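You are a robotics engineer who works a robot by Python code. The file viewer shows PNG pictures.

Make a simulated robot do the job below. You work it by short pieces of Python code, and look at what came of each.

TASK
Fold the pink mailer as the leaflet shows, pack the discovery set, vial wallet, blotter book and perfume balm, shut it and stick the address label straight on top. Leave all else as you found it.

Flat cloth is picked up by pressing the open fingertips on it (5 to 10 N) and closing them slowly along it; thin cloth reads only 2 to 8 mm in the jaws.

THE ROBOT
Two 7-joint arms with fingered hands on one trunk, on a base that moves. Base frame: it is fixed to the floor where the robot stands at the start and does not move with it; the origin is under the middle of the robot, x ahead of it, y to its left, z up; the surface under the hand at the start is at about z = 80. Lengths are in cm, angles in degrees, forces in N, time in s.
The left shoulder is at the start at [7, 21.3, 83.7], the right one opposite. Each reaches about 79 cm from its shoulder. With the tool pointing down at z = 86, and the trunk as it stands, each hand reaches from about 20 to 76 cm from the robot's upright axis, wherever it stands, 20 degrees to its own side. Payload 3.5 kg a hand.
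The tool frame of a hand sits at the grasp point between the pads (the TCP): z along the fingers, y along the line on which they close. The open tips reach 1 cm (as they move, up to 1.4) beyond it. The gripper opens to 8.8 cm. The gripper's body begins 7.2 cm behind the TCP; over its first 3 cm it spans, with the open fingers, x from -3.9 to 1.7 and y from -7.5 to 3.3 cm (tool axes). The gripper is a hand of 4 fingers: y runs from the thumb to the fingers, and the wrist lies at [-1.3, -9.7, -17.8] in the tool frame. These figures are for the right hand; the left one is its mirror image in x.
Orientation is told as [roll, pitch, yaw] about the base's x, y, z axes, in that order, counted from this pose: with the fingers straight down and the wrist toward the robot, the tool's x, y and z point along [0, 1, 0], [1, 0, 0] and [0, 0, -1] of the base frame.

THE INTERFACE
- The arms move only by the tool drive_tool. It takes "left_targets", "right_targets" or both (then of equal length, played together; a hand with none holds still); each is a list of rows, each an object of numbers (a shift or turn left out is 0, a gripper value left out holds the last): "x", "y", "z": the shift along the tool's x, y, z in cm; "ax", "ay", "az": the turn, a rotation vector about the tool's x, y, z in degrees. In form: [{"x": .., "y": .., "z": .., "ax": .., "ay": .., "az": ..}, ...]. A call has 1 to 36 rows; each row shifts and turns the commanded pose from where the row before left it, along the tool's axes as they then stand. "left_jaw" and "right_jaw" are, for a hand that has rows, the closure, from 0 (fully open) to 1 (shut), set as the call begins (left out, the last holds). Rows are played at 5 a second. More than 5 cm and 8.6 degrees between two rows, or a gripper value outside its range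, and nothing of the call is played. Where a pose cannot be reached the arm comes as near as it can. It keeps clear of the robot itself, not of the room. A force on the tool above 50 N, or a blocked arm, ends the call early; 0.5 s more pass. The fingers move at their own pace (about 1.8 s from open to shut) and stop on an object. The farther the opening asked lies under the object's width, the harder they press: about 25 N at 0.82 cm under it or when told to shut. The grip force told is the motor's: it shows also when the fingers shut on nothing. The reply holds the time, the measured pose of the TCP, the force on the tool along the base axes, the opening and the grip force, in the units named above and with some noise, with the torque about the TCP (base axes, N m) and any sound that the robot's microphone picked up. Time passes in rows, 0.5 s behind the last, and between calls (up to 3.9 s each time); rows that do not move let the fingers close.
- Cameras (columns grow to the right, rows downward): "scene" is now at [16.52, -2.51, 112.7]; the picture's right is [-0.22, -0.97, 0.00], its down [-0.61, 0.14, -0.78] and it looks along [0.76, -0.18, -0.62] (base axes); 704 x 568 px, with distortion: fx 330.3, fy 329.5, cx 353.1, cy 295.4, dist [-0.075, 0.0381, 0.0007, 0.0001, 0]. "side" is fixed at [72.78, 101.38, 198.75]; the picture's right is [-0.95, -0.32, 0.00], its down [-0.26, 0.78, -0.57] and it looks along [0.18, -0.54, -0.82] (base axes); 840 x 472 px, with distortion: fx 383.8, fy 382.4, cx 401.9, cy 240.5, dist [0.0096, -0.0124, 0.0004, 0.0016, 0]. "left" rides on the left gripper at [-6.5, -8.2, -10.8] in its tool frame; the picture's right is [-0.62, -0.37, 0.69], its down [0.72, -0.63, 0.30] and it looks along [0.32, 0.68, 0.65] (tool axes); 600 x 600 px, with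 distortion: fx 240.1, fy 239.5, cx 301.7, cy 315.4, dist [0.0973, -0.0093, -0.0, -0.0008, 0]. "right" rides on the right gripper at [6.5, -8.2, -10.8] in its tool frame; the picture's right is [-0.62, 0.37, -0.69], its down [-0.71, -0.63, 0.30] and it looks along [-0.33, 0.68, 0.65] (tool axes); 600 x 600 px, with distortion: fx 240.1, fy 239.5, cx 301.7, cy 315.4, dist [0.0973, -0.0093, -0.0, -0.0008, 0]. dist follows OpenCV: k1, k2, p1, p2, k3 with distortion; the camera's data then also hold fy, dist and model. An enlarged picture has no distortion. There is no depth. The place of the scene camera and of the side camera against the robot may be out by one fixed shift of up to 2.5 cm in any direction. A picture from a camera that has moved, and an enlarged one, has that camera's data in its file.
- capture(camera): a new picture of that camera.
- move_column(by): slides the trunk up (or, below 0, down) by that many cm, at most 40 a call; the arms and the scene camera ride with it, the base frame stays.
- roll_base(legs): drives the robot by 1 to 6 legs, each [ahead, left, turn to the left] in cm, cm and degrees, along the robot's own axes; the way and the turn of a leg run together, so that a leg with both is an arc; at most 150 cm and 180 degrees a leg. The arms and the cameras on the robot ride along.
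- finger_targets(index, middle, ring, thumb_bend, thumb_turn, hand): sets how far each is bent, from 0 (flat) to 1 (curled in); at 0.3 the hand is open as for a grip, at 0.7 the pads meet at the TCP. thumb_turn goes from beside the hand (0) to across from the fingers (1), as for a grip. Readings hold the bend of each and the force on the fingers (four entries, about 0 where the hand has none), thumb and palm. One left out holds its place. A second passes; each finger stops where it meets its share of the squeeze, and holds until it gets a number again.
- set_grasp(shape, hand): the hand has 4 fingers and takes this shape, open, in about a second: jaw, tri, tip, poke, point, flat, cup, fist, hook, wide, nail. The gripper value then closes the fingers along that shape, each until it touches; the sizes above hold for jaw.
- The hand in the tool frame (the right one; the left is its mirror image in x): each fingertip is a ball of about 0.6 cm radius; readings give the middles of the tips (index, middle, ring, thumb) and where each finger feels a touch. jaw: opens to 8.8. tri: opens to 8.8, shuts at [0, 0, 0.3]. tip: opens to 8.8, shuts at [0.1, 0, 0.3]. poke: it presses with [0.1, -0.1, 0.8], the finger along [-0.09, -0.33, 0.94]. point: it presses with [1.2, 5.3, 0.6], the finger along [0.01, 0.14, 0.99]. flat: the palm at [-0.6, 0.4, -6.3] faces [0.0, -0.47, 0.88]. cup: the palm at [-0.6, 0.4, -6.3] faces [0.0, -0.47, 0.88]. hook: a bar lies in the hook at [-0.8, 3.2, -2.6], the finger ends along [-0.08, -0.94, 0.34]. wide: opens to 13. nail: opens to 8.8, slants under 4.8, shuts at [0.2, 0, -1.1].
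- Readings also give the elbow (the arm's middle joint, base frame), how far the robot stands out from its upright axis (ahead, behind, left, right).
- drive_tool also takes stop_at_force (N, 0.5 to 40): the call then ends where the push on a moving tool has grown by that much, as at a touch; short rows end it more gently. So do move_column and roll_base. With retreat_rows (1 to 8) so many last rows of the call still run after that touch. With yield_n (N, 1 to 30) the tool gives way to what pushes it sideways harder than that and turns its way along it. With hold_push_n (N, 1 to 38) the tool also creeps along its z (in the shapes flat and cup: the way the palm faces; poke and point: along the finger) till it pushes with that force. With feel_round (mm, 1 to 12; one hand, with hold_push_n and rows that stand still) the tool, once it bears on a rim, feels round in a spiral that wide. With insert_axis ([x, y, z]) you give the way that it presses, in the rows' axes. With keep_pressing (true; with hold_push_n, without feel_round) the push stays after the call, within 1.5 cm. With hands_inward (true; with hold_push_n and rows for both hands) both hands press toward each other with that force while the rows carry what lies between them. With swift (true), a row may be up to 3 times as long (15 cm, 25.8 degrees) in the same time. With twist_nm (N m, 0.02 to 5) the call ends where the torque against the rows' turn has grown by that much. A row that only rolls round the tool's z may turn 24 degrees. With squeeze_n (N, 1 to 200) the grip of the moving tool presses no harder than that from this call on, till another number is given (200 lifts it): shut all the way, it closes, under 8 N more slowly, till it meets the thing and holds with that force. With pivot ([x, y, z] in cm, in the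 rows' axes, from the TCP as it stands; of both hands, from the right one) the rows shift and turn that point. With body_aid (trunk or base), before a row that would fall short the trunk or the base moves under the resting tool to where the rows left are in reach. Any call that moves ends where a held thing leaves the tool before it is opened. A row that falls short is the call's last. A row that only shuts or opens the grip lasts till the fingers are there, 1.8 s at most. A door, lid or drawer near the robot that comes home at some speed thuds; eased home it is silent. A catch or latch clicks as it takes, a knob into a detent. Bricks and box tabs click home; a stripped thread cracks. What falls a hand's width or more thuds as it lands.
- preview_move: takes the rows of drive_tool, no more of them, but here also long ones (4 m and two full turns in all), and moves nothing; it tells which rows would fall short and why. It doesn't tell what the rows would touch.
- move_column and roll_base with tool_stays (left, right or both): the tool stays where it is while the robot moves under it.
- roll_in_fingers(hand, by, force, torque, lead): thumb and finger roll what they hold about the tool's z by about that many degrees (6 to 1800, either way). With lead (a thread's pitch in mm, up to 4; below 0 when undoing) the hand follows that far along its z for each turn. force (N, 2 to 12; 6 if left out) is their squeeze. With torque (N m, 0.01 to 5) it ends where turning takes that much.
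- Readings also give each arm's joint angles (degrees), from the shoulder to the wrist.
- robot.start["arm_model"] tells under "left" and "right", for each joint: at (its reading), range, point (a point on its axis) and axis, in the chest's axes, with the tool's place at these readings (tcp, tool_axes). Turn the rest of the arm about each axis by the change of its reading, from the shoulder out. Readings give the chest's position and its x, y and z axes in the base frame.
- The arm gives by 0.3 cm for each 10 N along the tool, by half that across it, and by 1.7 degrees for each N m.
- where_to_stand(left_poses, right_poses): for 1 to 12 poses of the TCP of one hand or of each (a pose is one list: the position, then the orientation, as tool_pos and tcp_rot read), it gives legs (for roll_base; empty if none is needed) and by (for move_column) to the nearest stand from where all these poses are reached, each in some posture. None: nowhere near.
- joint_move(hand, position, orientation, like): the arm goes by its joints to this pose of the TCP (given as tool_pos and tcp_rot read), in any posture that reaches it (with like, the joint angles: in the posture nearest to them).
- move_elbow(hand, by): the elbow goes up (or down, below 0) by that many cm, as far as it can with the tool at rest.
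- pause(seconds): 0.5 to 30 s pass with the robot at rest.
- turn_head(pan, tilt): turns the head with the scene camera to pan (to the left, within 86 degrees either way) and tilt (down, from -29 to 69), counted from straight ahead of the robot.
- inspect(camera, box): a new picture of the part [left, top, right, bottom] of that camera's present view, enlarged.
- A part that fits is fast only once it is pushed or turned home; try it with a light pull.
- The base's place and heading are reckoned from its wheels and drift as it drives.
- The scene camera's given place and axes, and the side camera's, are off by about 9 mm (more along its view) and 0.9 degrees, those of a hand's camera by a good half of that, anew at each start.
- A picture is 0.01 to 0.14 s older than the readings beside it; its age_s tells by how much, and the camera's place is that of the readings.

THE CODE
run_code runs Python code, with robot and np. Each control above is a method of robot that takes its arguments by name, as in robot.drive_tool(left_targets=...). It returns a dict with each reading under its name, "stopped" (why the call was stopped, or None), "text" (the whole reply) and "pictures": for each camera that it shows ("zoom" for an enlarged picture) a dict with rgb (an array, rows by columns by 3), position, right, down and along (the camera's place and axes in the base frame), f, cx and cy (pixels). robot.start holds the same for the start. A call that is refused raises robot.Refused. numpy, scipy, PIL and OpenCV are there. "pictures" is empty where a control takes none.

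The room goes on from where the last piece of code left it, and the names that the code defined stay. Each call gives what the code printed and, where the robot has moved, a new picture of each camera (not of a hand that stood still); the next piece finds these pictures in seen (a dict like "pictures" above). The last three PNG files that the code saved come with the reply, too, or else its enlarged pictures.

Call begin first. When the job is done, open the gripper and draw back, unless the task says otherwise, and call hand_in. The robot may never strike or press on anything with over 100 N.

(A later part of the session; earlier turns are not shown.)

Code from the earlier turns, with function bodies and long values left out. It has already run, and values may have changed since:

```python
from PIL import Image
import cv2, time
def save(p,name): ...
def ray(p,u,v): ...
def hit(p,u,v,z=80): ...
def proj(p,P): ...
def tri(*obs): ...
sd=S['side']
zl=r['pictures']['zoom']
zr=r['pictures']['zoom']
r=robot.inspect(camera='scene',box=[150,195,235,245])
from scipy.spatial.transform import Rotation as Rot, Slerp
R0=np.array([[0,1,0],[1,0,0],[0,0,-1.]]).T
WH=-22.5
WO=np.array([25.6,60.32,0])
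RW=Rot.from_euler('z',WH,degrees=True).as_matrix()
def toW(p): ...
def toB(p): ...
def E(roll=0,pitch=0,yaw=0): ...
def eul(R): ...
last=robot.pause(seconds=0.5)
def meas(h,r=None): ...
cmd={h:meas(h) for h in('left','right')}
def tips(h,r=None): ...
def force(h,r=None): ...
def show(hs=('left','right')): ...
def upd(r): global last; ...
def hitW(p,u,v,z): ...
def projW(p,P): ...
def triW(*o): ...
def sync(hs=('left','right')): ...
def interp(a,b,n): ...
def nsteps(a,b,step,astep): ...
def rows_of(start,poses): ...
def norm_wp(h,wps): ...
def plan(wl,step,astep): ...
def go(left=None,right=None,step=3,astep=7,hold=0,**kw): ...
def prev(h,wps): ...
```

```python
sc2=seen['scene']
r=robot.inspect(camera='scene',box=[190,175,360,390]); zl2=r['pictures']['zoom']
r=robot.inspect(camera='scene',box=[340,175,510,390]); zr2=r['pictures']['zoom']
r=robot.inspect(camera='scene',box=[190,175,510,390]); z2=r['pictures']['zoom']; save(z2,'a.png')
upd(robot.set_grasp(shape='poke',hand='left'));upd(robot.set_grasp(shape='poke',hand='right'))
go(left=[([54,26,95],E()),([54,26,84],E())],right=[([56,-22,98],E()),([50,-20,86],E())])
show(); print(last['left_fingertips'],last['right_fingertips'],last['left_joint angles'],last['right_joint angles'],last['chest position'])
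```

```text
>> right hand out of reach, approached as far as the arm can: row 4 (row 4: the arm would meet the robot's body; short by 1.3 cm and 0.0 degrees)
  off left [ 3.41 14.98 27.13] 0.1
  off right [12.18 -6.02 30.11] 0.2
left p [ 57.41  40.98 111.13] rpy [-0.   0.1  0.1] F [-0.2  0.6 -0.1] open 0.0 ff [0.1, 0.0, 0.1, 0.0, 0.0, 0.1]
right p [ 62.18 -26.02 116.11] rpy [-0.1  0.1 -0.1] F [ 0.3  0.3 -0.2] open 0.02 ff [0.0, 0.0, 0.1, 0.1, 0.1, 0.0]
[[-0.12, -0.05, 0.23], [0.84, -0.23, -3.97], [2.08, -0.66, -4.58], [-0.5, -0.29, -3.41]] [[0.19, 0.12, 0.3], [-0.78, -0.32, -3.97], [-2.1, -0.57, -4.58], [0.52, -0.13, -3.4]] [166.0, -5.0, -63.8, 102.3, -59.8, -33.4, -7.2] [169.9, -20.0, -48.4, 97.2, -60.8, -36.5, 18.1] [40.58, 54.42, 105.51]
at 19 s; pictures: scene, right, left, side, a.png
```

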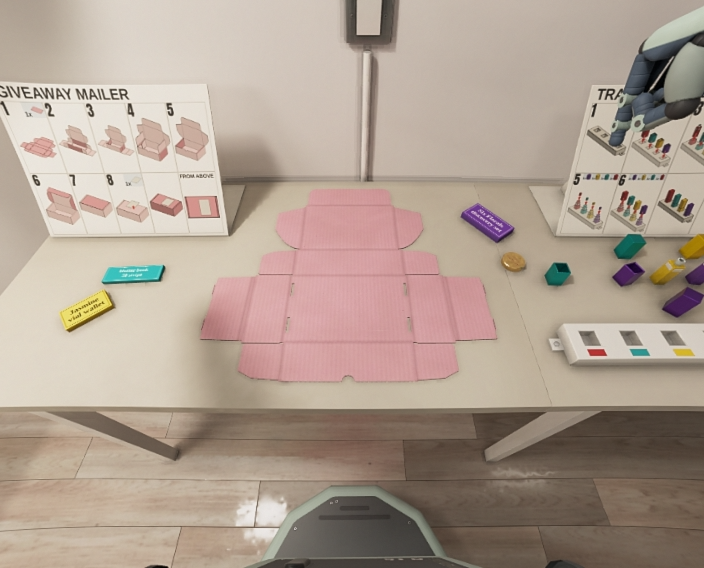

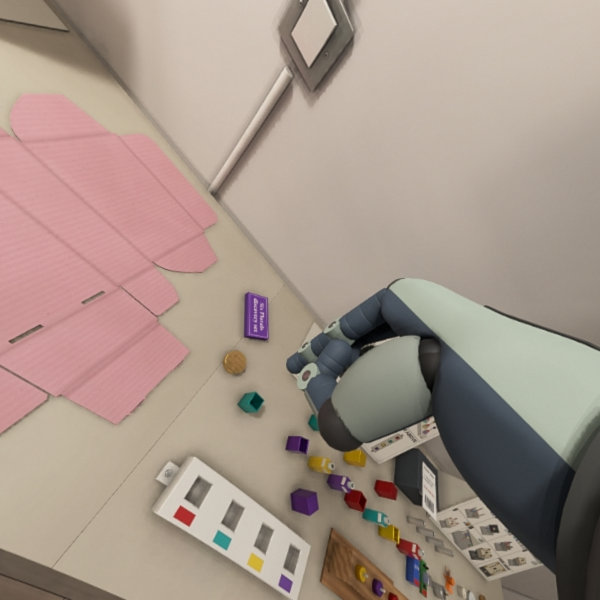

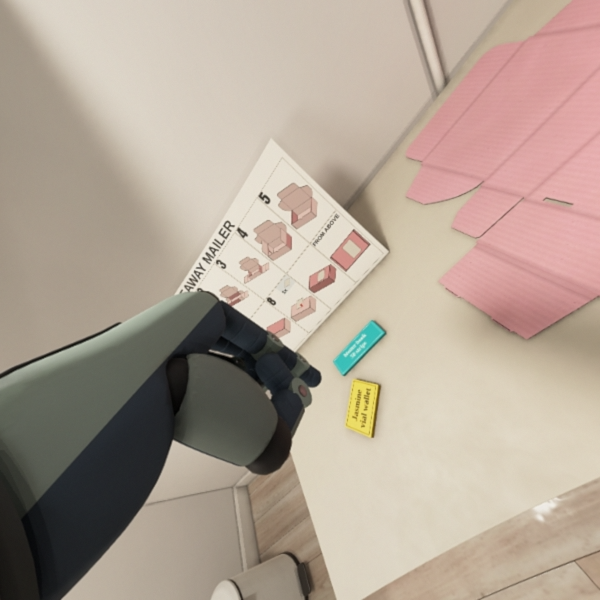

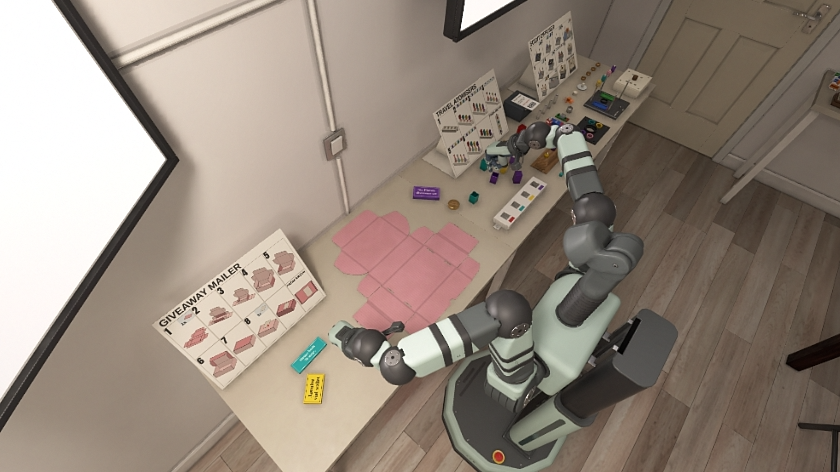

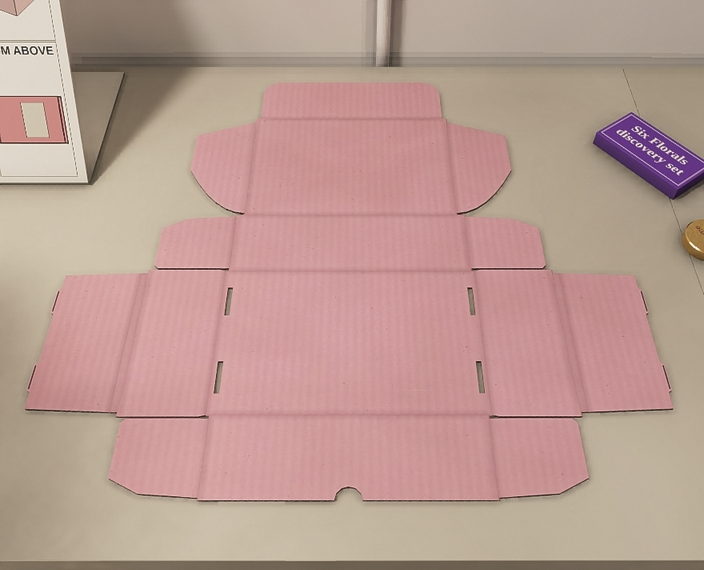

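```python
sync()
AM=robot.start['arm_model']
def chest(r=None):
    r=r or last
    return toW(r['chest position']), RW.T@np.array(r['chest axes']).T
def rodr(a,t):
    K=np.array([[0,-a[2],a[1]],[a[2],0,-a[0]],[-a[1],a[0],0]]); return np.eye(3)+np.sin(t)*K+(1-np.cos(t))*K@K
AMn={h:dict(at=np.array(AM[h]['at']),pt=np.array(AM[h]['point']),ax=np.array(AM[h]['axis'])/np.linalg.norm(AM[h]['axis'],axis=1)[:,None],tcp=np.array(AM[h]['tcp']),ta=np.array(AM[h]['tool_axes']).T,rg=np.array(AM[h]['range'])) for h in AM}
def fk(h,q,ch=None,full=False):
    m=AMn[h]; t,R=ch or chest(); t=t.copy(); pts=[];axs=[]
    for i in range(7):
        pts.append(R@m['pt'][i]+t); axs.append(R@m['ax'][i])
        Q=rodr(m['ax'][i],np.radians(q[i]-m['at'][i]))
        t=t+R@(m['pt'][i]-Q@m['pt'][i]); R=R@Q
    p=R@m['tcp']+t; Rt=R@m['ta']
    return (p,Rt,np.array(pts),np.array(axs)) if full else (p,Rt)
for h in('left','right'):
    p,R=fk(h,last[h+'_joint angles']); print(p,eul(R),meas(h)[0])
def ik(h,p,R,q0,ch=None,it=80,mid=0.02):
    ch=ch or chest(); rg=AMn[h]['rg']; q=np.array(q0,float); c=rg.mean(1); w=(rg[:,1]-rg[:,0])/2
    for k in range(it):
        pp,RR,pts,axs=fk(h,q,ch,True)
        e=np.r_[p-pp,20*Rot.from_matrix(R@RR.T).as_rotvec()]
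        J=np.vstack([np.cross(axs,pp-pts).T,20*axs.T])
        Ji=J.T@np.linalg.inv(J@J.T+4*np.eye(6))
        dq=Ji@e
        if k<it-15: dq+=(np.eye(7)-np.linalg.pinv(J)@J)@(-mid*10*((q-c)/w)**3)
        s=np.abs(dq).max()
        if s>0.3: dq*=0.3/s
        q=np.clip(q+np.degrees(dq),rg[:,0]+1,rg[:,1]-1)
    pp,RR,pts,axs=fk(h,q,ch,True)
    err=np.linalg.norm(np.r_[p-pp,20*Rot.from_matrix(R@RR.T).as_rotvec()])
    return q,err,pts
def iks(h,p,R,n=12,ch=None):
    rng=np.random.default_rng(0);rg=AMn[h]['rg'];out=[]
    for i in range(n):
        q,e,pts=ik(h,np.array(p,float),R,rng.uniform(rg[:,0],rg[:,1])*0.7,ch)
        if e<0.3 and not any(np.abs(q-o[0]).max()<12 for o in out): out.append((q,pts))
    for q,pts in out: print('  q',q.round(0),'elbow',pts[3].round(0),'wrist',pts[5].round(0),'margin',np.min(np.minimum(q-rg[:,0],rg[:,1]-q)).round(0))
    return out
for h,s in(('left',1),('right',-1)):
  for P,R in (([60,20*s,85],E()),([66,6*s,80],E(0,0,-45*s)),([66,12*s,80],E(0,0,-90*s)),([55,5*s,79],E(0,-30,0))):
    print(h,P,eul(R)); iks(h,P,R)
```

```text
[ 57.22  40.87 111.21] [-0.03  0.03  0.08] [ 57.41  40.98 111.13]
[ 61.95 -26.06 116.38] [-0.08 -0.09  0.06] [ 62.18 -26.02 116.11]
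left [60, 20, 85] [0. 0. 0.]
  q [134.  42.  44. 135.  54.  23.  -7.] elbow [ 41.  40. 120.] wrist [ 50.  21. 103.] margin 9.0
  q [142.  33.  31. 135.  42.  22.  -5.] elbow [ 40.  37. 124.] wrist [ 50.  21. 103.] margin 9.0
left [66, 6, 80] [  0.   0. -45.]
  q [110.  32.  57. 108.  32.   9. -61.] elbow [ 48.  35. 113.] wrist [60. 14. 98.] margin 36.0
  q [118.  25.  43. 109.  20.   7. -55.] elbow [ 48.  32. 117.] wrist [60. 14. 98.] margin 35.0
left [66, 12, 80] [  0.   0. -90.]
  q [ 116.   30.   37.   92.   12.  -36. -102.] elbow [ 48.  35. 115.] wrist [67. 22. 98.] margin 52.0
  q [123.  17.  13.  91. -21. -35. -85.] elbow [ 48.  29. 119.] wrist [67. 22. 98.] margin 40.0
left [55, 5, 79] [  0. -30.   0.]
  q [ 80.  24.  59. 138.   2. 111. -59.] elbow [50. 31. 99.] wrist [38.  6. 90.] margin 4.0
right [60, -20, 85] [0. 0. 0.]
  q [134.  44.  44. 135.  55.  23.  -8.] elbow [ 41. -40. 120.] wrist [ 50. -21. 103.] margin 9.0
  q [143.  35.  30. 135.  42.  22.  -7.] elbow [ 40. -37. 124.] wrist [ 50. -21. 103.] margin 9.0
right [66, -6, 80] [ 0.  0. 45.]
  q [110.  33.  57. 109.  32.   9. -62.] elbow [ 48. -35. 113.] wrist [ 60. -14.  98.] margin 35.0
  q [120.  25.  40. 109.  18.   7. -55.] elbow [ 48. -32. 117.] wrist [ 60. -14.  98.] margin 35.0
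right [66, -12, 80] [ 0.  0. 90.]
  q [ 116.   31.   37.   92.   12.  -36. -103.] elbow [ 47. -35. 115.] wrist [ 67. -22.  98.] margin 52.0
  q [123.  17.  11.  91. -22. -35. -85.] elbow [ 48. -29. 119.] wrist [ 67. -22.  98.] margin 40.0
right [55, -5, 79] [  0. -30.   0.]
  q [ 81.  25.  58. 138.   3. 111. -59.] elbow [ 50. -31.  99.] wrist [38. -6. 90.] margin 4.0
at 19 s; pictures: none, as the robot has not moved
```

```python
pts={'Lin_front':((zl,58,405),(z2,26,409)),'Rin_front':((zr,634,402),(z2,672,408)),'Lin_back':((zl,161,246),(z2,66,275)),'Rin_back':((zr,540,244),(z2,636,275)),
'frontL':((zl,349,524),(z2,198,498)),'frontR':((zr,339,524),(z2,499,499)),'slotL':((zl,402,365),(z2,218.5,377)),'slotR':((zr,290,363),(z2,480,377)),
'lidL':((zl,383,138),(z2,191,170)),'lidR':((zr,319,134),(z2,511,169))}
for k,o in pts.items(): print(k,*triW(*o))
z=77.0
for k,uv in dict(fw_L=(198,498),fw_R=(499,499),b_fl=(208,416),b_fr=(491,416),b_bl=(223,270),b_br=(477,270),bw_L=(236,214),bw_R=(463,214),lid_fl=(259,119),lid_fr=(444,119),tuckL=(265,84),tuckR=(438,84),lidhingeL=(247,212),lidhingeR=(456,212),
  sideL1=(124,415),sideL2=(114,411),sideLend=(26,409),tabL=(27,389),slotL=(218.5,377),slotL2=(229,301),earL=(120,420),earL2=(109,479),earL3=(139,493),bearL=(155,267),dustL=(191,170),dustL2=(197,134),edge=(350,561),back=(350,67)).items(): print(k,hitW(z2,*uv,z))
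```

```text
Lin_front [57.68 27.58 78.96] [0.16 0.16]
Rin_front [ 57.72 -25.5   79.14] [0. 0.]
Lin_back [71.93 27.8  78.65] [0.14 0.14]
Rin_back [ 71.83 -25.81  78.86] [0.04 0.04]
frontL [50.05 12.43 79.09] [0.1 0.1]
frontR [ 49.92 -10.39  79.25] [0.02 0.02]
slotL [60.73 12.13 78.92] [0.09 0.09]
slotR [ 60.63 -10.01  79.14] [0.04 0.04]
lidL [86.89 18.18 77.83] [0.16 0.16]
lidR [ 86.67 -15.98  78.24] [0.05 0.05]
fw_L [50.81 13.02 77.  ]
fw_R [ 50.76 -10.82  77.  ]
b_fl [58.02 13.11 77.  ]
b_fr [ 58.05 -10.96  77.  ]
b_bl [73.85 13.59 77.  ]
b_br [ 73.89 -11.26  77.  ]
bw_L [81.27 13.07 77.  ]
bw_R [ 81.31 -10.51  77.  ]
lid_fl [96.17 11.9  77.  ]
lid_fr [96.22 -9.55 77.  ]
tuckL [102.57  11.69  77.  ]
tuckR [102.62  -9.25  77.  ]
lidhingeL [81.55 11.95 77.  ]
lidhingeR [81.59 -9.8  77.  ]
sideL1 [58.1  20.27 77.  ]
sideL2 [58.48 21.2  77.  ]
sideLend [58.66 28.77 77.  ]
tabL [60.6 29.2 77. ]
slotL [61.83 12.66 77.  ]
slotL2 [70.11 12.61 77.  ]
earL [57.63 20.52 77.  ]
earL2 [52.38 20.39 77.  ]
earL3 [51.22 17.77 77.  ]
bearL [74.22 20.31 77.  ]
dustL [87.76 18.63 77.  ]
dustL2 [93.58 18.74 77.  ]
edge [45.93  0.94 77.  ]
back [105.91   1.43  77.  ]
at 19 s; pictures: none, as the robot has not moved
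```

```python
def upd(r):
    global last
    last=r
    if r.get('stopped'): print('STOPPED:',r['stopped'])
    for l in r['text'].split('\n'):
        if not(l.startswith(('time:','left_','right_','trunk travel','robot x','stands out','chest ','head pan')) ): print('>>',l)
    return r
def go(left=None,right=None,step=3,astep=7,hold=0,**kw):
    wl={h:w for h,w in(('left',left),('right',right)) if w is not None}
    P=plan(wl,step,astep)
    for h in P: P[h]+=[P[h][-1]]*hold
    n=len(next(iter(P.values())))
    for i in range(0,n,36):
        a={h+'_targets':rows_of(cmd[h],P[h][i:i+36]) for h in P}
        r=upd(robot.drive_tool(**a,**kw))
        for h in P: cmd[h]=P[h][i:i+36][-1]
        short='out of reach' in r['text']
        if r['stopped'] or short or 'hold_push_n' in kw or 'yield_n' in kw: sync(list(P))
        if r['stopped'] or short: break
    for h in P:
        e=meas(h)[0]-cmd[h][0]; ea=np.degrees(Rot.from_matrix(meas(h)[1].T@cmd[h][1]).magnitude())
        if np.linalg.norm(e)>0.4 or ea>2: print('  off',h,e,round(ea,1))
    return r
def jm(h,p,R,like=None):
    kw={} if like is None else dict(like=[float(x) for x in like])
    upd(robot.joint_move(hand=h,position=[float(x) for x in toB(p)],orientation=[float(x) for x in eul(RW@R)],**kw)); cmd[h]=(np.array(p,float),R); print(h,last[h+'_joint angles'])
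upd(robot.roll_base(legs=[[-5,0,0]])); upd(robot.move_column(by=8)); sync()
for h,s in(('left',1),('right',-1)):
    o=iks(h,[58,22*s,95],E(0,0,-30*s))
    jm(h,[58,22*s,95],E(0,0,-30*s),o[0][0])
show()
```

```text
q [123.  63.  61. 122.  51.   5. -62.] elbow [ 32.  47. 120.] wrist [ 50.  28. 113.] margin 22.0
  q [152.  17.  -8. 124. -15.   0. -44.] elbow [ 34.  30. 137.] wrist [ 50.  28. 113.] margin 18.0
left [124.3, 62.9, 59.0, 122.2, 49.3, 4.5, -61.7]
  q [122.  65.  61. 122.  50.   5. -63.] elbow [ 32. -47. 121.] wrist [ 50. -28. 113.] margin 22.0
  q [152.  16. -10. 124. -18.   1. -44.] elbow [ 34. -30. 137.] wrist [ 50. -28. 113.] margin 18.0
right [125.5, 64.1, 58.3, 122.7, 49.6, 4.2, -62.4]
left p [58.   21.87 95.19] rpy [ -0.1   0.3 -30.2] F [-0.5  0.3  0.7] open 0.0 ff [0.0, 0.0, 0.0, 0.1, 0.0, 0.1]
right p [ 57.84 -22.07  94.96] rpy [ 0.1  0.1 30.1] F [-0.2  0.6  1.3] open 0.02 ff [0.0, 0.0, 0.0, 0.1, 0.0, 0.0]
at 30 s; pictures: scene, right, left, side
```

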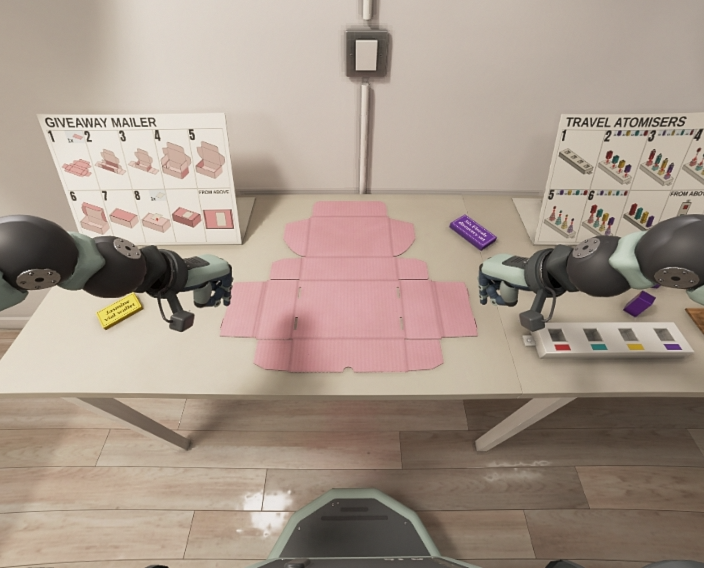

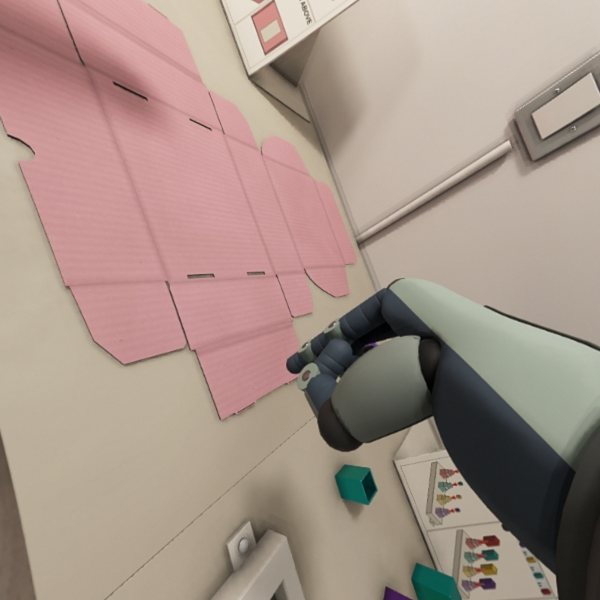

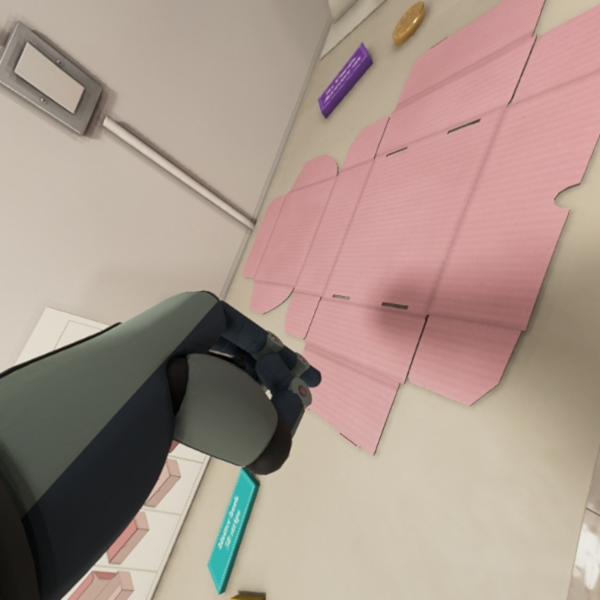

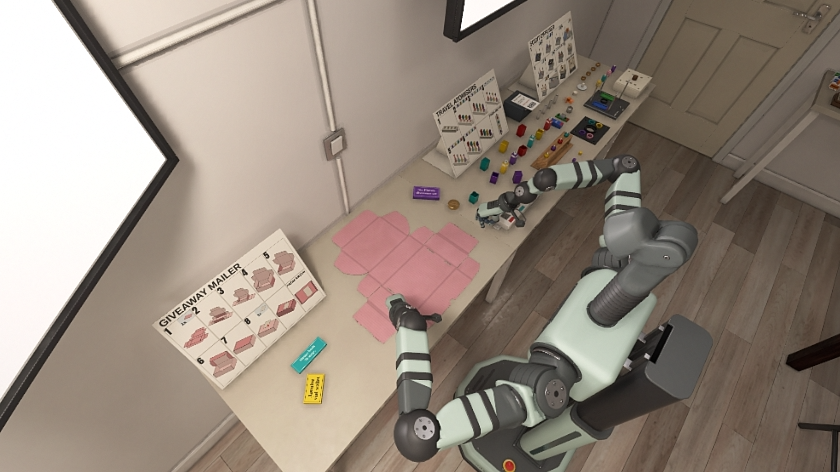

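```python
HL,HR,sc3=seen['left'],seen['right'],seen['scene']
for k,(a,b) in dict(slotLf=((394,305),(131,91)),slotLb=((341,297),(200,123)),slotRf=((464,126),(201,276)),slotRb=((397,152),(256,273)),notch=((555,200),(33,153))).items(): print(k,*triW((HL,*a),(HR,*b)))
def touch(h,d,f=2.0,step=0.25,**kw):
    r=go(**{h:[cmd[h][0]+np.array(d,float)]},step=step,stop_at_force=f,**kw); return r
go(left=[[53,25,81.5]],right=[[52,-23,81.5]])
for h in('left','right'):
    touch(h,[0,0,-6]); upd(robot.pause(seconds=0.5)); show(h); print(tips(h)[0],last[h+'_mean force'])
    go(**{h:[cmd[h][0]+[0,0,3]]})
go(left=[[65,8,81.5]],right=[[65,-8,81.5]])
for h in('left','right'):
    touch(h,[0,0,-6]); upd(robot.pause(seconds=0.5)); show(h); print(tips(h)[0],last[h+'_mean force'])
print(last['text'])
```

```text
slotLf [63.21 13.43 79.31] [0.24 0.24]
slotLb [71.6  13.52 79.33] [0.25 0.25]
slotRf [63.21 -9.76 78.98] [0.19 0.19]
slotRb [71.73 -9.81 78.97] [0.26 0.26]
notch [52.9   2.   79.04] [0.15 0.15]
>> left joints allow a turn about the tool's z of: [170.0, -30.0]
>> right joints allow a turn about the tool's z of: [30.0, -170.0]
STOPPED: stopped in row 5 (left hand): the force on the tool changed by as much as was asked; the commanded pose now lies on the row's line, as far along as the tool got
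>> left joints allow a turn about the tool's z of: [170.0, -30.0]
>> stopped in row 5 (left hand): the force on the tool changed by as much as was asked; the commanded pose now lies on the row's line, as far along as the tool got
left p [52.97 24.91 80.88] rpy [ -0.2  -0.1 -30.1] F [-0.5  0.5  1.4] open 0.0 ff [1.5, 0.0, 0.0, 0.1, 0.0, 0.1]
[52.85 24.73 80.59] [-0.32, 0.35, 1.58]
>> left joints allow a turn about the tool's z of: [170.0, -30.0]
STOPPED: stopped in row 5 (right hand): the force on the tool changed by as much as was asked; the commanded pose now lies on the row's line, as far along as the tool got
>> right joints allow a turn about the tool's z of: [30.0, -160.0]
>> stopped in row 5 (right hand): the force on the tool changed by as much as was asked; the commanded pose now lies on the row's line, as far along as the tool got
right p [ 51.97 -22.99  80.93] rpy [ 0.1  0.1 30.1] F [-0.2  0.2  0.3] open 0.02 ff [0.1, 0.0, 0.0, 0.1, 0.0, 0.0]
[ 51.83 -22.91  80.8 ] [0.06, -0.15, 0.49]
>> right joints allow a turn about the tool's z of: [30.0, -160.0]
>> left joints allow a turn about the tool's z of: [130.0, -100.0]
>> right joints allow a turn about the tool's z of: [110.0, -130.0]
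STOPPED: stopped in row 4 (left hand): the force on the tool changed by as much as was asked; the commanded pose now lies on the row's line, as far along as the tool got
>> left joints allow a turn about the tool's z of: [130.0, -100.0]
>> stopped in row 4 (left hand): the force on the tool changed by as much as was asked; the commanded pose now lies on the row's line, as far along as the tool got
left p [65.    7.88 81.09] rpy [ -0.2  -0.1 -30.1] F [-0.1  0.1  0.3] open 0.0 ff [0.1, 0.0, 0.0, 0.0, 0.1, 0.1]
[64.73  7.76 80.79] [0.24, 0.33, -0.06]
STOPPED: stopped in row 3 (right hand): the force on the tool changed by as much as was asked; the commanded pose now lies on the row's line, as far along as the tool got
>> right joints allow a turn about the tool's z of: [110.0, -130.0]
>> stopped in row 3 (right hand): the force on the tool changed by as much as was asked; the commanded pose now lies on the row's line, as far along as the tool got
right p [65.09 -8.15 81.14] rpy [ 0.1  0.1 30.1] F [0.1 0.6 0.6] open 0.02 ff [0.1, 0.1, 0.0, 0.0, 0.1, 0.1]
[64.95 -8.07 81.01] [0.04, -0.12, 0.15]
time: 42.2
left_tool_pos: [88.66, 42.73, 81.1]
left_tcp_rot: [-0.2, -0.1, -52.6]
left_ft_force: [-0.1, 0.6, 0.5]
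left_mean force: [-0.27, 0.14, 0.31]
left_ft_torque: [-0.01, 0.03, 0.03]
left_opening: 0.0
left_grasp_force: 0.0
left_shape: poke
left_bend: [0.72, 0.93, 0.95, 1.0, 1.0]
left_finger forces: [0.0, 0.1, 0.0, 0.0, 0.0, 0.1]
left_fingertips: [[-0.25, -0.31, 0.1], [0.84, -0.23, -3.97], [2.08, -0.66, -4.58], [-0.48, -0.41, -3.47]]
left_joint angles: [99.8, 28.9, 56.4, 99.2, 30.3, 18.7, -55.4]
left_elbow: [79.93, 74.32, 116.0]
right_tool_pos: [82.62, 27.88, 81.14]
right_tcp_rot: [0.1, 0.1, 7.6]
right_ft_force: [0.3, 0.5, 0.6]
right_mean force: [0.04, -0.12, 0.15]
right_ft_torque: [-0.01, -0.01, 0.0]
right_opening: 0.02
right_grasp_force: 0.0
right_shape: poke
right_bend: [0.71, 0.93, 0.95, 1.0, 1.0]
right_finger forces: [0.1, 0.1, 0.0, 0.0, 0.1, 0.1]
right_fingertips: [[0.14, -0.08, 0.13], [-0.78, -0.32, -3.97], [-2.1, -0.57, -4.58], [0.48, -0.26, -3.54]]
right_joint angles: [100.0, 29.9, 55.9, 99.3, 29.9, 18.4, -56.1]
right_elbow: [53.87, 12.0, 116.17]
trunk travel left (down, up): [-69.5, 14.5]
robot x, y, heading: [35.36, 56.69, -22.4]
stands out: [58.6, 26.5, 40.9, 41.4]
chest position: [36.12, 56.22, 113.17]
chest axes: [[0.9247, -0.3807, -0.0038], [0.3807, 0.9247, 0.0], [0.0035, -0.0015, 1.0]]
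head pan, tilt: [0.0, 54.9]
at 42 s; pictures: scene, right, left, side
```

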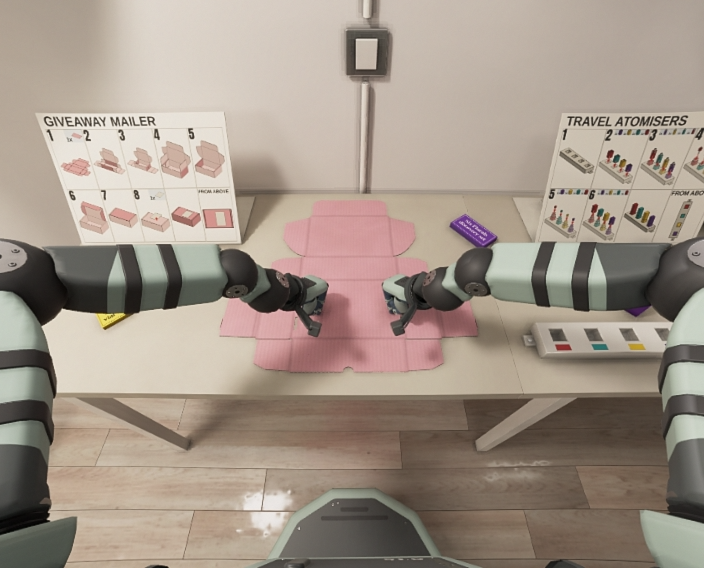

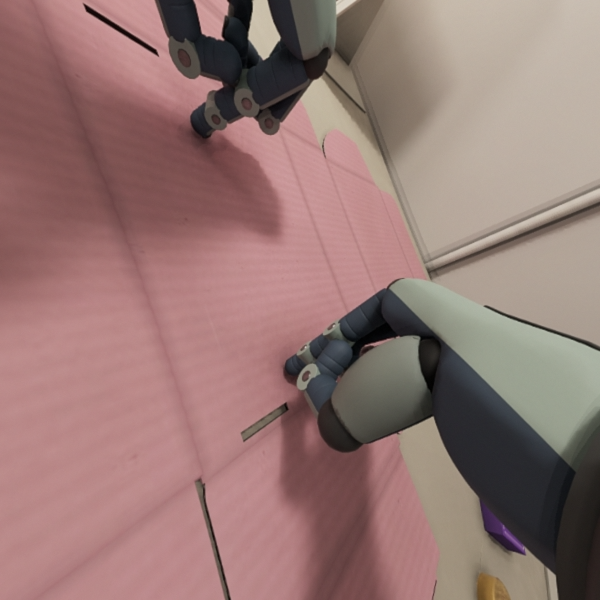

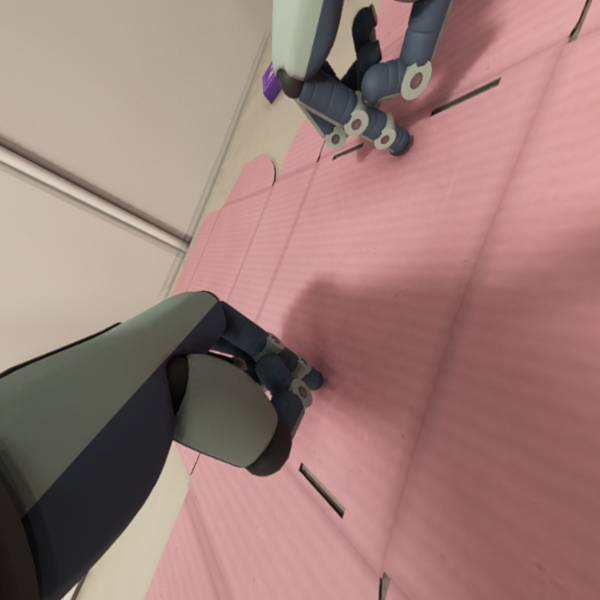

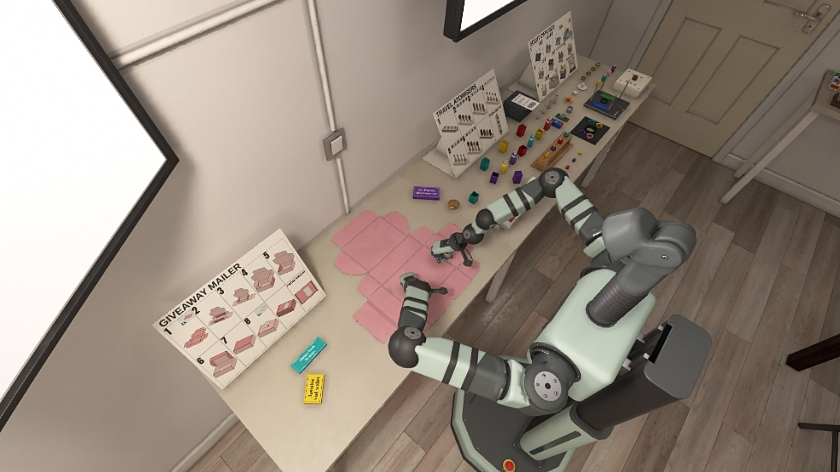

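```python
def upd(r):
    global last
    last=r
    if r.get('stopped'): print('STOPPED:',r['stopped'][:90])
    for l in r['text'].split('\n'):
        if not(l.startswith(('time:','left_','right_','trunk travel','robot x','stands out','chest ','head pan','left joints allow','right joints allow','stopped in'))): print('>>',l[:250])
    return r
def cap(c): 
    r=robot.capture(camera=c); return r['pictures'][c]
views=[]
go(left=[[62,14,90]],right=[[62,-14,90]])
seq=[([60,20,93],(0,0,-30)),([66,22,92],(0,0,-75)),([62,12,94],(0,10,0)),([68,20,97],(0,20,-40)),([60,16,90],(-20,0,-50)),([62,24,100],(10,10,-20))]
for P,e in seq:
    go(left=[(P,E(*e))],right=[([P[0],-P[1],P[2]],E(-e[0],e[1],-e[2]))])
    upd(robot.pause(seconds=0.5))
    for h in('left','right'): views.append((h,cap(h)))
go(left=[([56,34,100],E(0,0,-30))],right=[([56,-34,100],E(0,0,30))])
upd(robot.pause(seconds=0.5))
views.append(('scene',cap('scene')))
r=robot.inspect(camera='scene',box=[210,190,490,385]); views.append(('scene',r['pictures']['zoom']))
def top(p,z=80.25,ext=(46,106,-32,34),res=0.1):
    X=np.arange(ext[1],ext[0],-res);Y=np.arange(ext[3],ext[2],-res)
    YY,XX=np.meshgrid(Y,X); P=np.stack([XX.ravel(),YY.ravel(),np.full(XX.size,z)],1)
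    uv=projf(p,toB(P)).reshape(len(X),len(Y),2).astype(np.float32)
    return cv2.remap(p['rgb'],uv[...,0],uv[...,1],cv2.INTER_CUBIC)
def projf(p,P):
    P=np.atleast_2d(P)-p['position']; x=P@p['right'];y=P@p['down'];z=P@p['along']
    bad=z<0.5; z=np.maximum(z,0.5); x=x/z;y=y/z; r2=x*x+y*y; bad|=r2>4
    if 'dist' in p:
        k1,k2,p1,p2,k3=p['dist']; s=1+k1*r2+k2*r2**2+k3*r2**3
        x,y=x*s+2*p1*x*y+p2*(r2+2*x*x), y*s+p1*(r2+2*y*y)+2*p2*x*y
    o=np.stack([p['f']*x+p['cx'],p.get('fy',p['f'])*y+p['cy']],1); o[bad]=-1000
    return o
T=[top(p,res=0.2) for h,p in views]
Image.fromarray(np.vstack([np.hstack(T[0:5]),np.hstack(T[5:10]),np.hstack(T[10:14]+[T[0]*0])])).save('a.png')
```

```text
off right [-0.26  0.33  0.06] 0.4
at 62 s; pictures: scene, right, left, side, a.png
```

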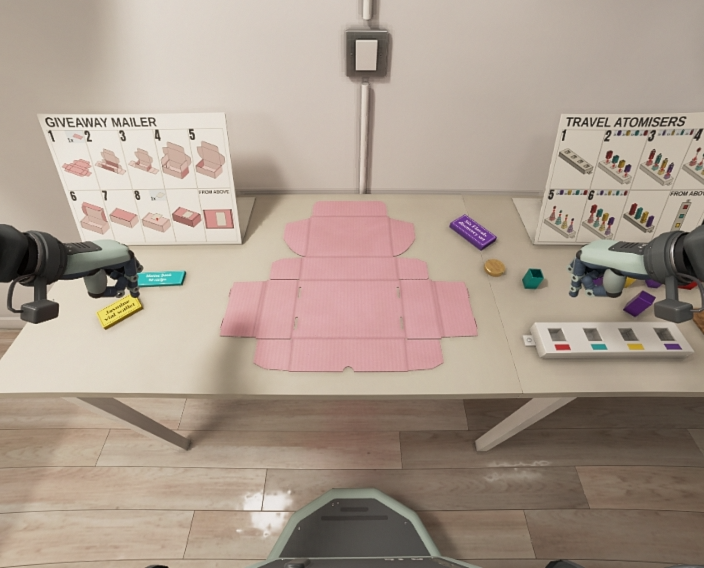

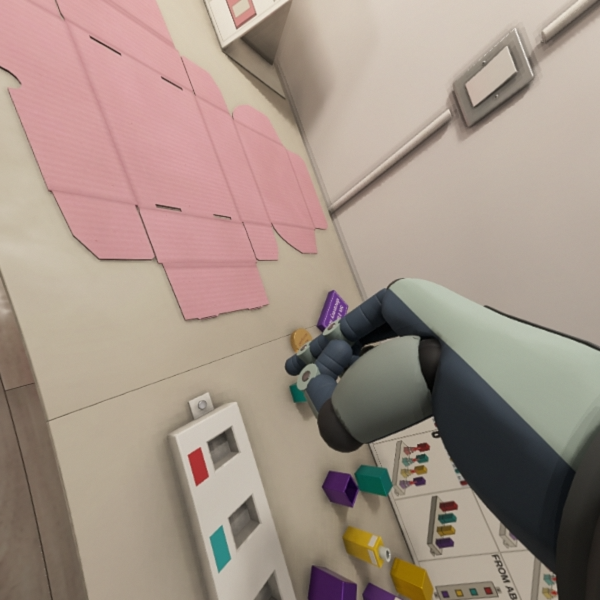

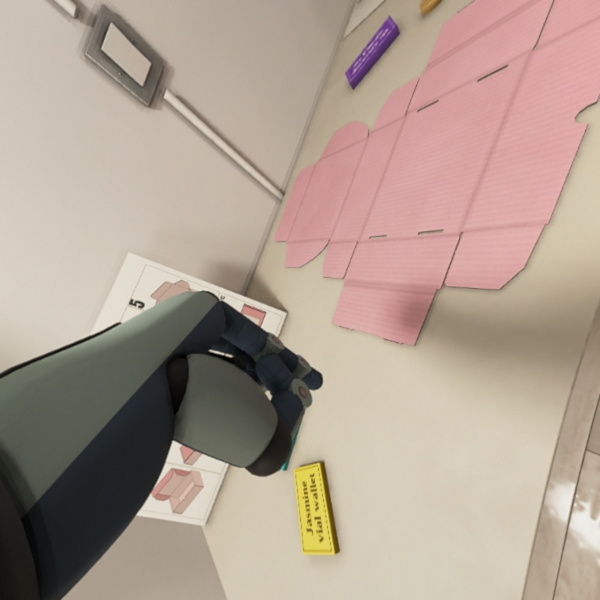

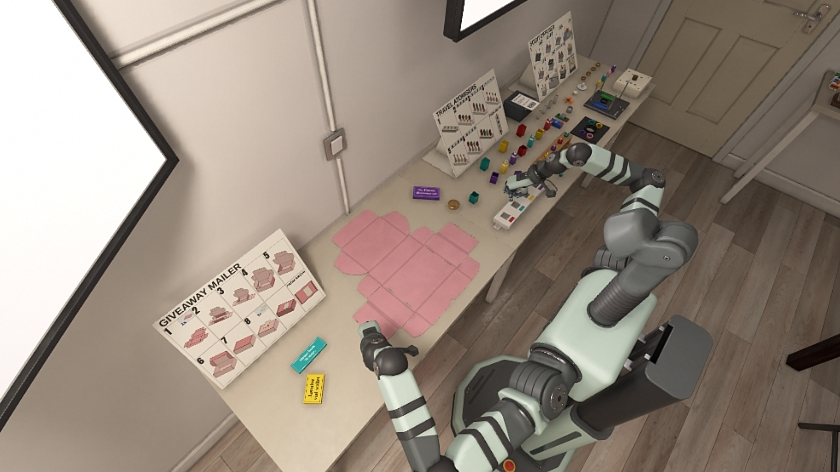

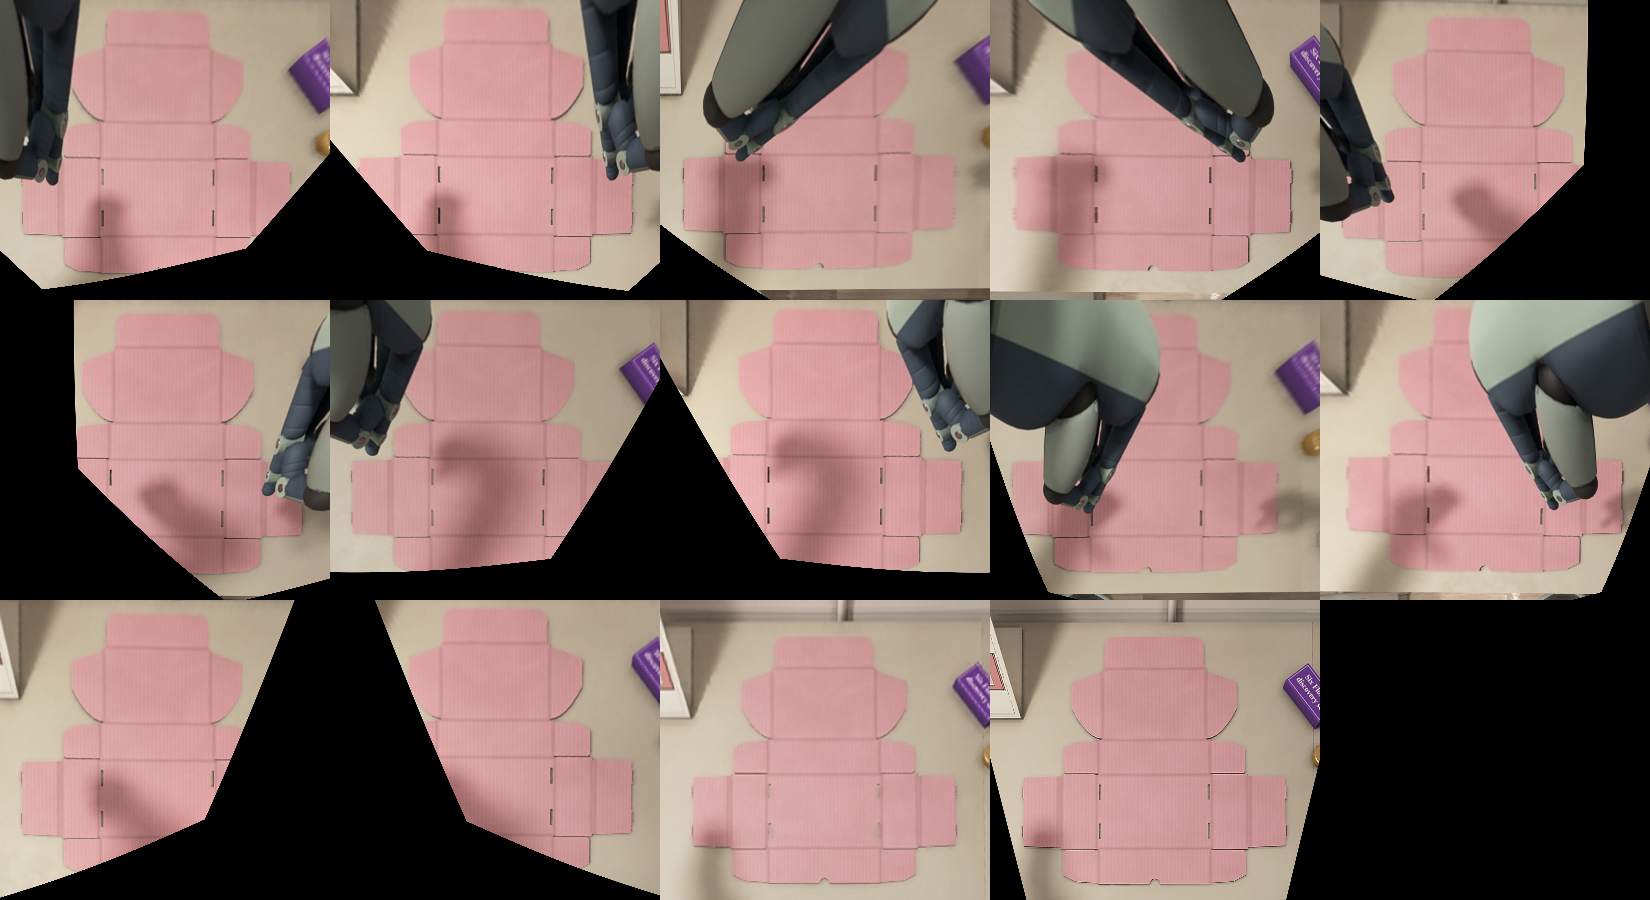

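```python
from scipy.optimize import least_squares
EXT=(46,106,-32,34);RES=0.1
def px2W(u,v,z=80.25): return np.stack([EXT[1]-v*RES,EXT[3]-u*RES,np.full(np.shape(u),z)],-1)
def pinkness(im):
    f=im.astype(np.float32); s=f.sum(2)+30
    return np.clip(((f[...,0]-f[...,1])/s-0.03)/0.06,0,1).astype(np.float32)
def valid(im):
    f=im.astype(np.float32); bad=((f[...,0]<f[...,1]+2)|(f.sum(2)<150)|(f[...,2]>f[...,0])).astype(np.uint8)
    bad=cv2.morphologyEx(bad,cv2.MORPH_OPEN,np.ones((7,7),np.uint8))
    return (1-cv2.dilate(bad,np.ones((21,21),np.uint8))).astype(np.uint8)
TT=[top(p) for h,p in views]
ref=pinkness(TT[-1]); ref[:,620:]=0
feat=cv2.goodFeaturesToTrack(cv2.GaussianBlur(ref,(0,0),2),60,0.02,18)[:,0]
obs=[]
for i,(h,p) in enumerate(views[:12]):
    im=pinkness(TT[i]); m=valid(TT[i]); m[:,625:]=0
    H=np.eye(3,dtype=np.float32); H[1,2]=-22;H[0,2]=-8
    try:
        for s in(12,6,3,1.5):
            c,H=cv2.findTransformECC(cv2.GaussianBlur(ref,(0,0),s),cv2.GaussianBlur(im,(0,0),s),H,cv2.MOTION_HOMOGRAPHY if s<12 else cv2.MOTION_HOMOGRAPHY,(3,100,1e-6),m,1)
    except Exception as e: print(i,'fail');continue
    q=cv2.perspectiveTransform(feat[None],H)[0]
    ok=[k for k in range(len(q)) if 0<=q[k,0]<659 and 0<=q[k,1]<599 and m[int(q[k,1]),int(q[k,0])]]
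    print(i,h,round(c,3),len(ok))
    obs.append((h,p,ok,projf(p,toB(px2W(q[ok,0],q[ok,1])))))
pref=views[-1][1]; uvref=projf(pref,toB(px2W(feat[:,0],feat[:,1])))
def corr(p,x):
    M=np.stack([p['right'],p['down'],p['along']],1); q=dict(p)
    q['position']=p['position']+M@x[:3]; M2=M@Rot.from_rotvec(np.radians(x[3:])).as_matrix()
    q['right'],q['down'],q['along']=M2.T; return q
idx=dict(left=0,right=6,scene=12)
def resid(x):
    ps=corr(pref,x[12:18]); P=np.array([hit(ps,u,v,80.25) for u,v in uvref]); o=[]
    for h,p,ok,uv in obs: o.append((projf(corr(p,x[idx[h]:idx[h]+6]),P[ok])-uv).ravel())
    o.append(x/np.array([.4]*3+[.4]*3+[.4]*3+[.4]*3+[1.5]*3+[.7]*3)*1.5)
    return np.concatenate(o)
sol=least_squares(resid,np.zeros(18),loss='soft_l1'); print(sol.x.reshape(3,6),np.sqrt(np.mean(resid(np.zeros(18))**2)),np.sqrt(np.mean(sol.fun**2)))
CAL={h:sol.x[i:i+6] for h,i in idx.items()}
TT2=[top(corr(p,CAL[h])) for h,p in views]
Image.fromarray(np.hstack([TT2[-1],np.median(np.array(TT2[:12]),0).astype(np.uint8)])).save('a.png')
```

```text
0 left 0.996 32
1 right 0.994 34
2 left 0.977 40
3 right 0.994 35
4 left 0.998 29
5 right 0.999 26
6 left 0.998 31
7 right 0.996 28
8 left 0.997 32
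9 right 0.993 34
10 left 0.997 28
11 right 0.999 24
[[-0.19 -0.94  0.24  0.62  0.83  0.08]
 [-0.15 -0.41  0.1  -0.11 -0.53 -0.05]
 [-0.82 -1.62 -0.49  0.59  0.64  0.44]] 22.412145452494055 2.911094288130862
at 62 s; pictures: a.png
```

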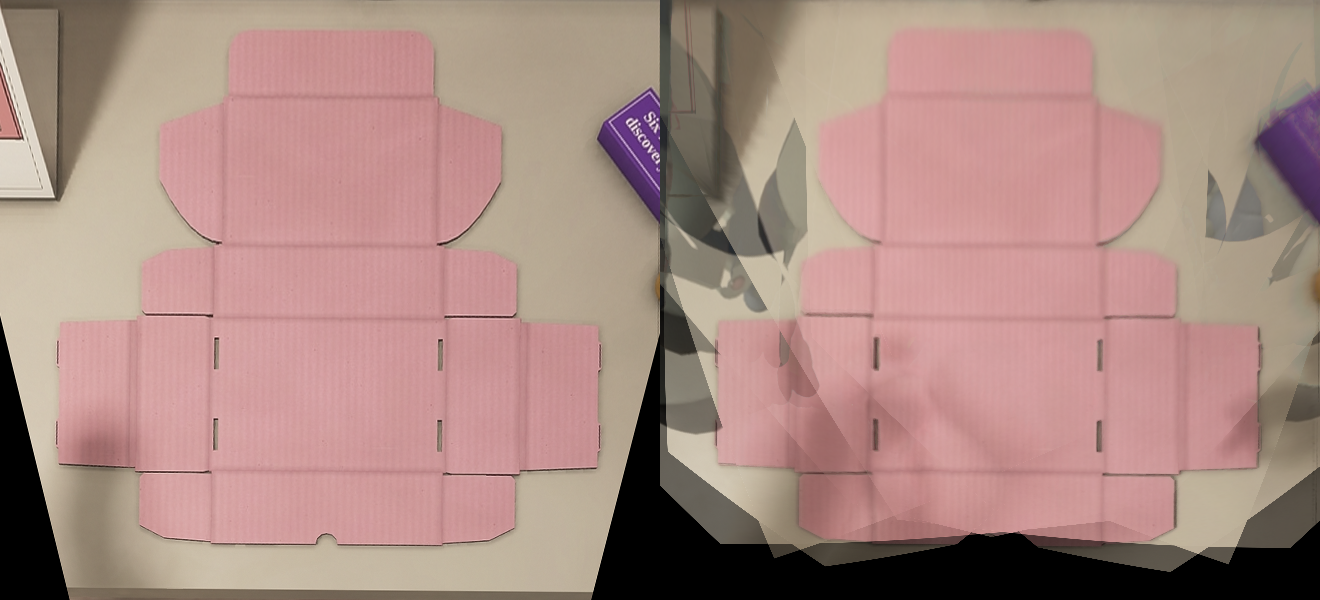

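```python
def perview(x):
    ps=corr(pref,x[12:18]); P=np.array([hit(ps,u,v,80.25) for u,v in uvref])
    return np.array([np.sqrt(np.mean((projf(corr(p,x[idx[h]:idx[h]+6]),P[ok])-uv)**2)) for h,p,ok,uv in obs])
pv=perview(sol.x);print(pv)
obs=[o for o,e in zip(obs,pv) if e<3]
sol=least_squares(resid,sol.x,loss='soft_l1'); print(sol.x.reshape(3,6),perview(sol.x))
CAL={h:sol.x[i:i+6] for h,i in idx.items()}
print('tip L',projf(corr(seen['left'],CAL['left']),toB(tips('left')[0])),projf(seen['left'],toB(tips('left')[0])),'R',projf(corr(seen['right'],CAL['right']),toB(tips('right')[0])),projf(seen['right'],toB(tips('right')[0])))
print('scene tips',projf(corr(seen['scene'],CAL['scene']),toB(np.array([tips('left')[0],tips('right')[0]]))))
def C(c,p=None): return corr(p if p is not None else seen[c],CAL[c]) if c in CAL else (p or seen[c])
def zoom(c,box):
    return C(c,robot.inspect(camera=c,box=[int(b) for b in box])['pictures']['zoom'])
def gridtop(p,z=80.25,ext=(46,106,-30,32),res=0.05,name='a.png',g=2):
    im=np.ascontiguousarray(top(p,z,ext,res)); ov=im.copy()
    for X in range(int(np.ceil(ext[0]/g))*g,int(ext[1])+1,g):
        v=int(round((ext[1]-X)/res)); cv2.line(ov,(0,v),(im.shape[1],v),(0,0,255),1)
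    for Y in range(int(np.ceil(ext[2]/g))*g,int(ext[3])+1,g):
        u=int(round((ext[3]-Y)/res)); cv2.line(ov,(u,0),(u,im.shape[0]),(0,0,255),1)
    im=cv2.addWeighted(im,0.82,ov,0.18,0)
    for X in range(int(np.ceil(ext[0]/g))*g,int(ext[1])+1,g): cv2.putText(im,str(X),(2,int((ext[1]-X)/res)+4),0,0.4,(0,0,160),1)
    for Y in range(int(np.ceil(ext[2]/g))*g,int(ext[3])+1,g): cv2.putText(im,str(Y),(int((ext[3]-Y)/res)-8,12),0,0.4,(0,0,160),1)
    Image.fromarray(im).save(name)
gridtop(corr(pref,CAL['scene']))
```

```text
[0.92 0.58 8.7  0.25 0.73 1.04 0.56 0.41 1.   0.73 1.08 0.46]
[[-0.28 -0.74  0.31  0.85  0.93  0.02]
 [-0.16 -0.39  0.09 -0.06 -0.51 -0.  ]
 [-0.62 -1.65 -0.6   0.59  0.46  0.5 ]] [0.96 0.59 0.33 0.68 1.03 0.51 0.38 0.51 0.73 0.74 0.49]
tip L [[316.63 381.77]] [[315.39 364.31]] R [[296.7  367.02]] [[292.09 360.59]]
scene tips [[134.71 296.35]
 [573.74 293.56]]
at 62 s; pictures: a.png
```

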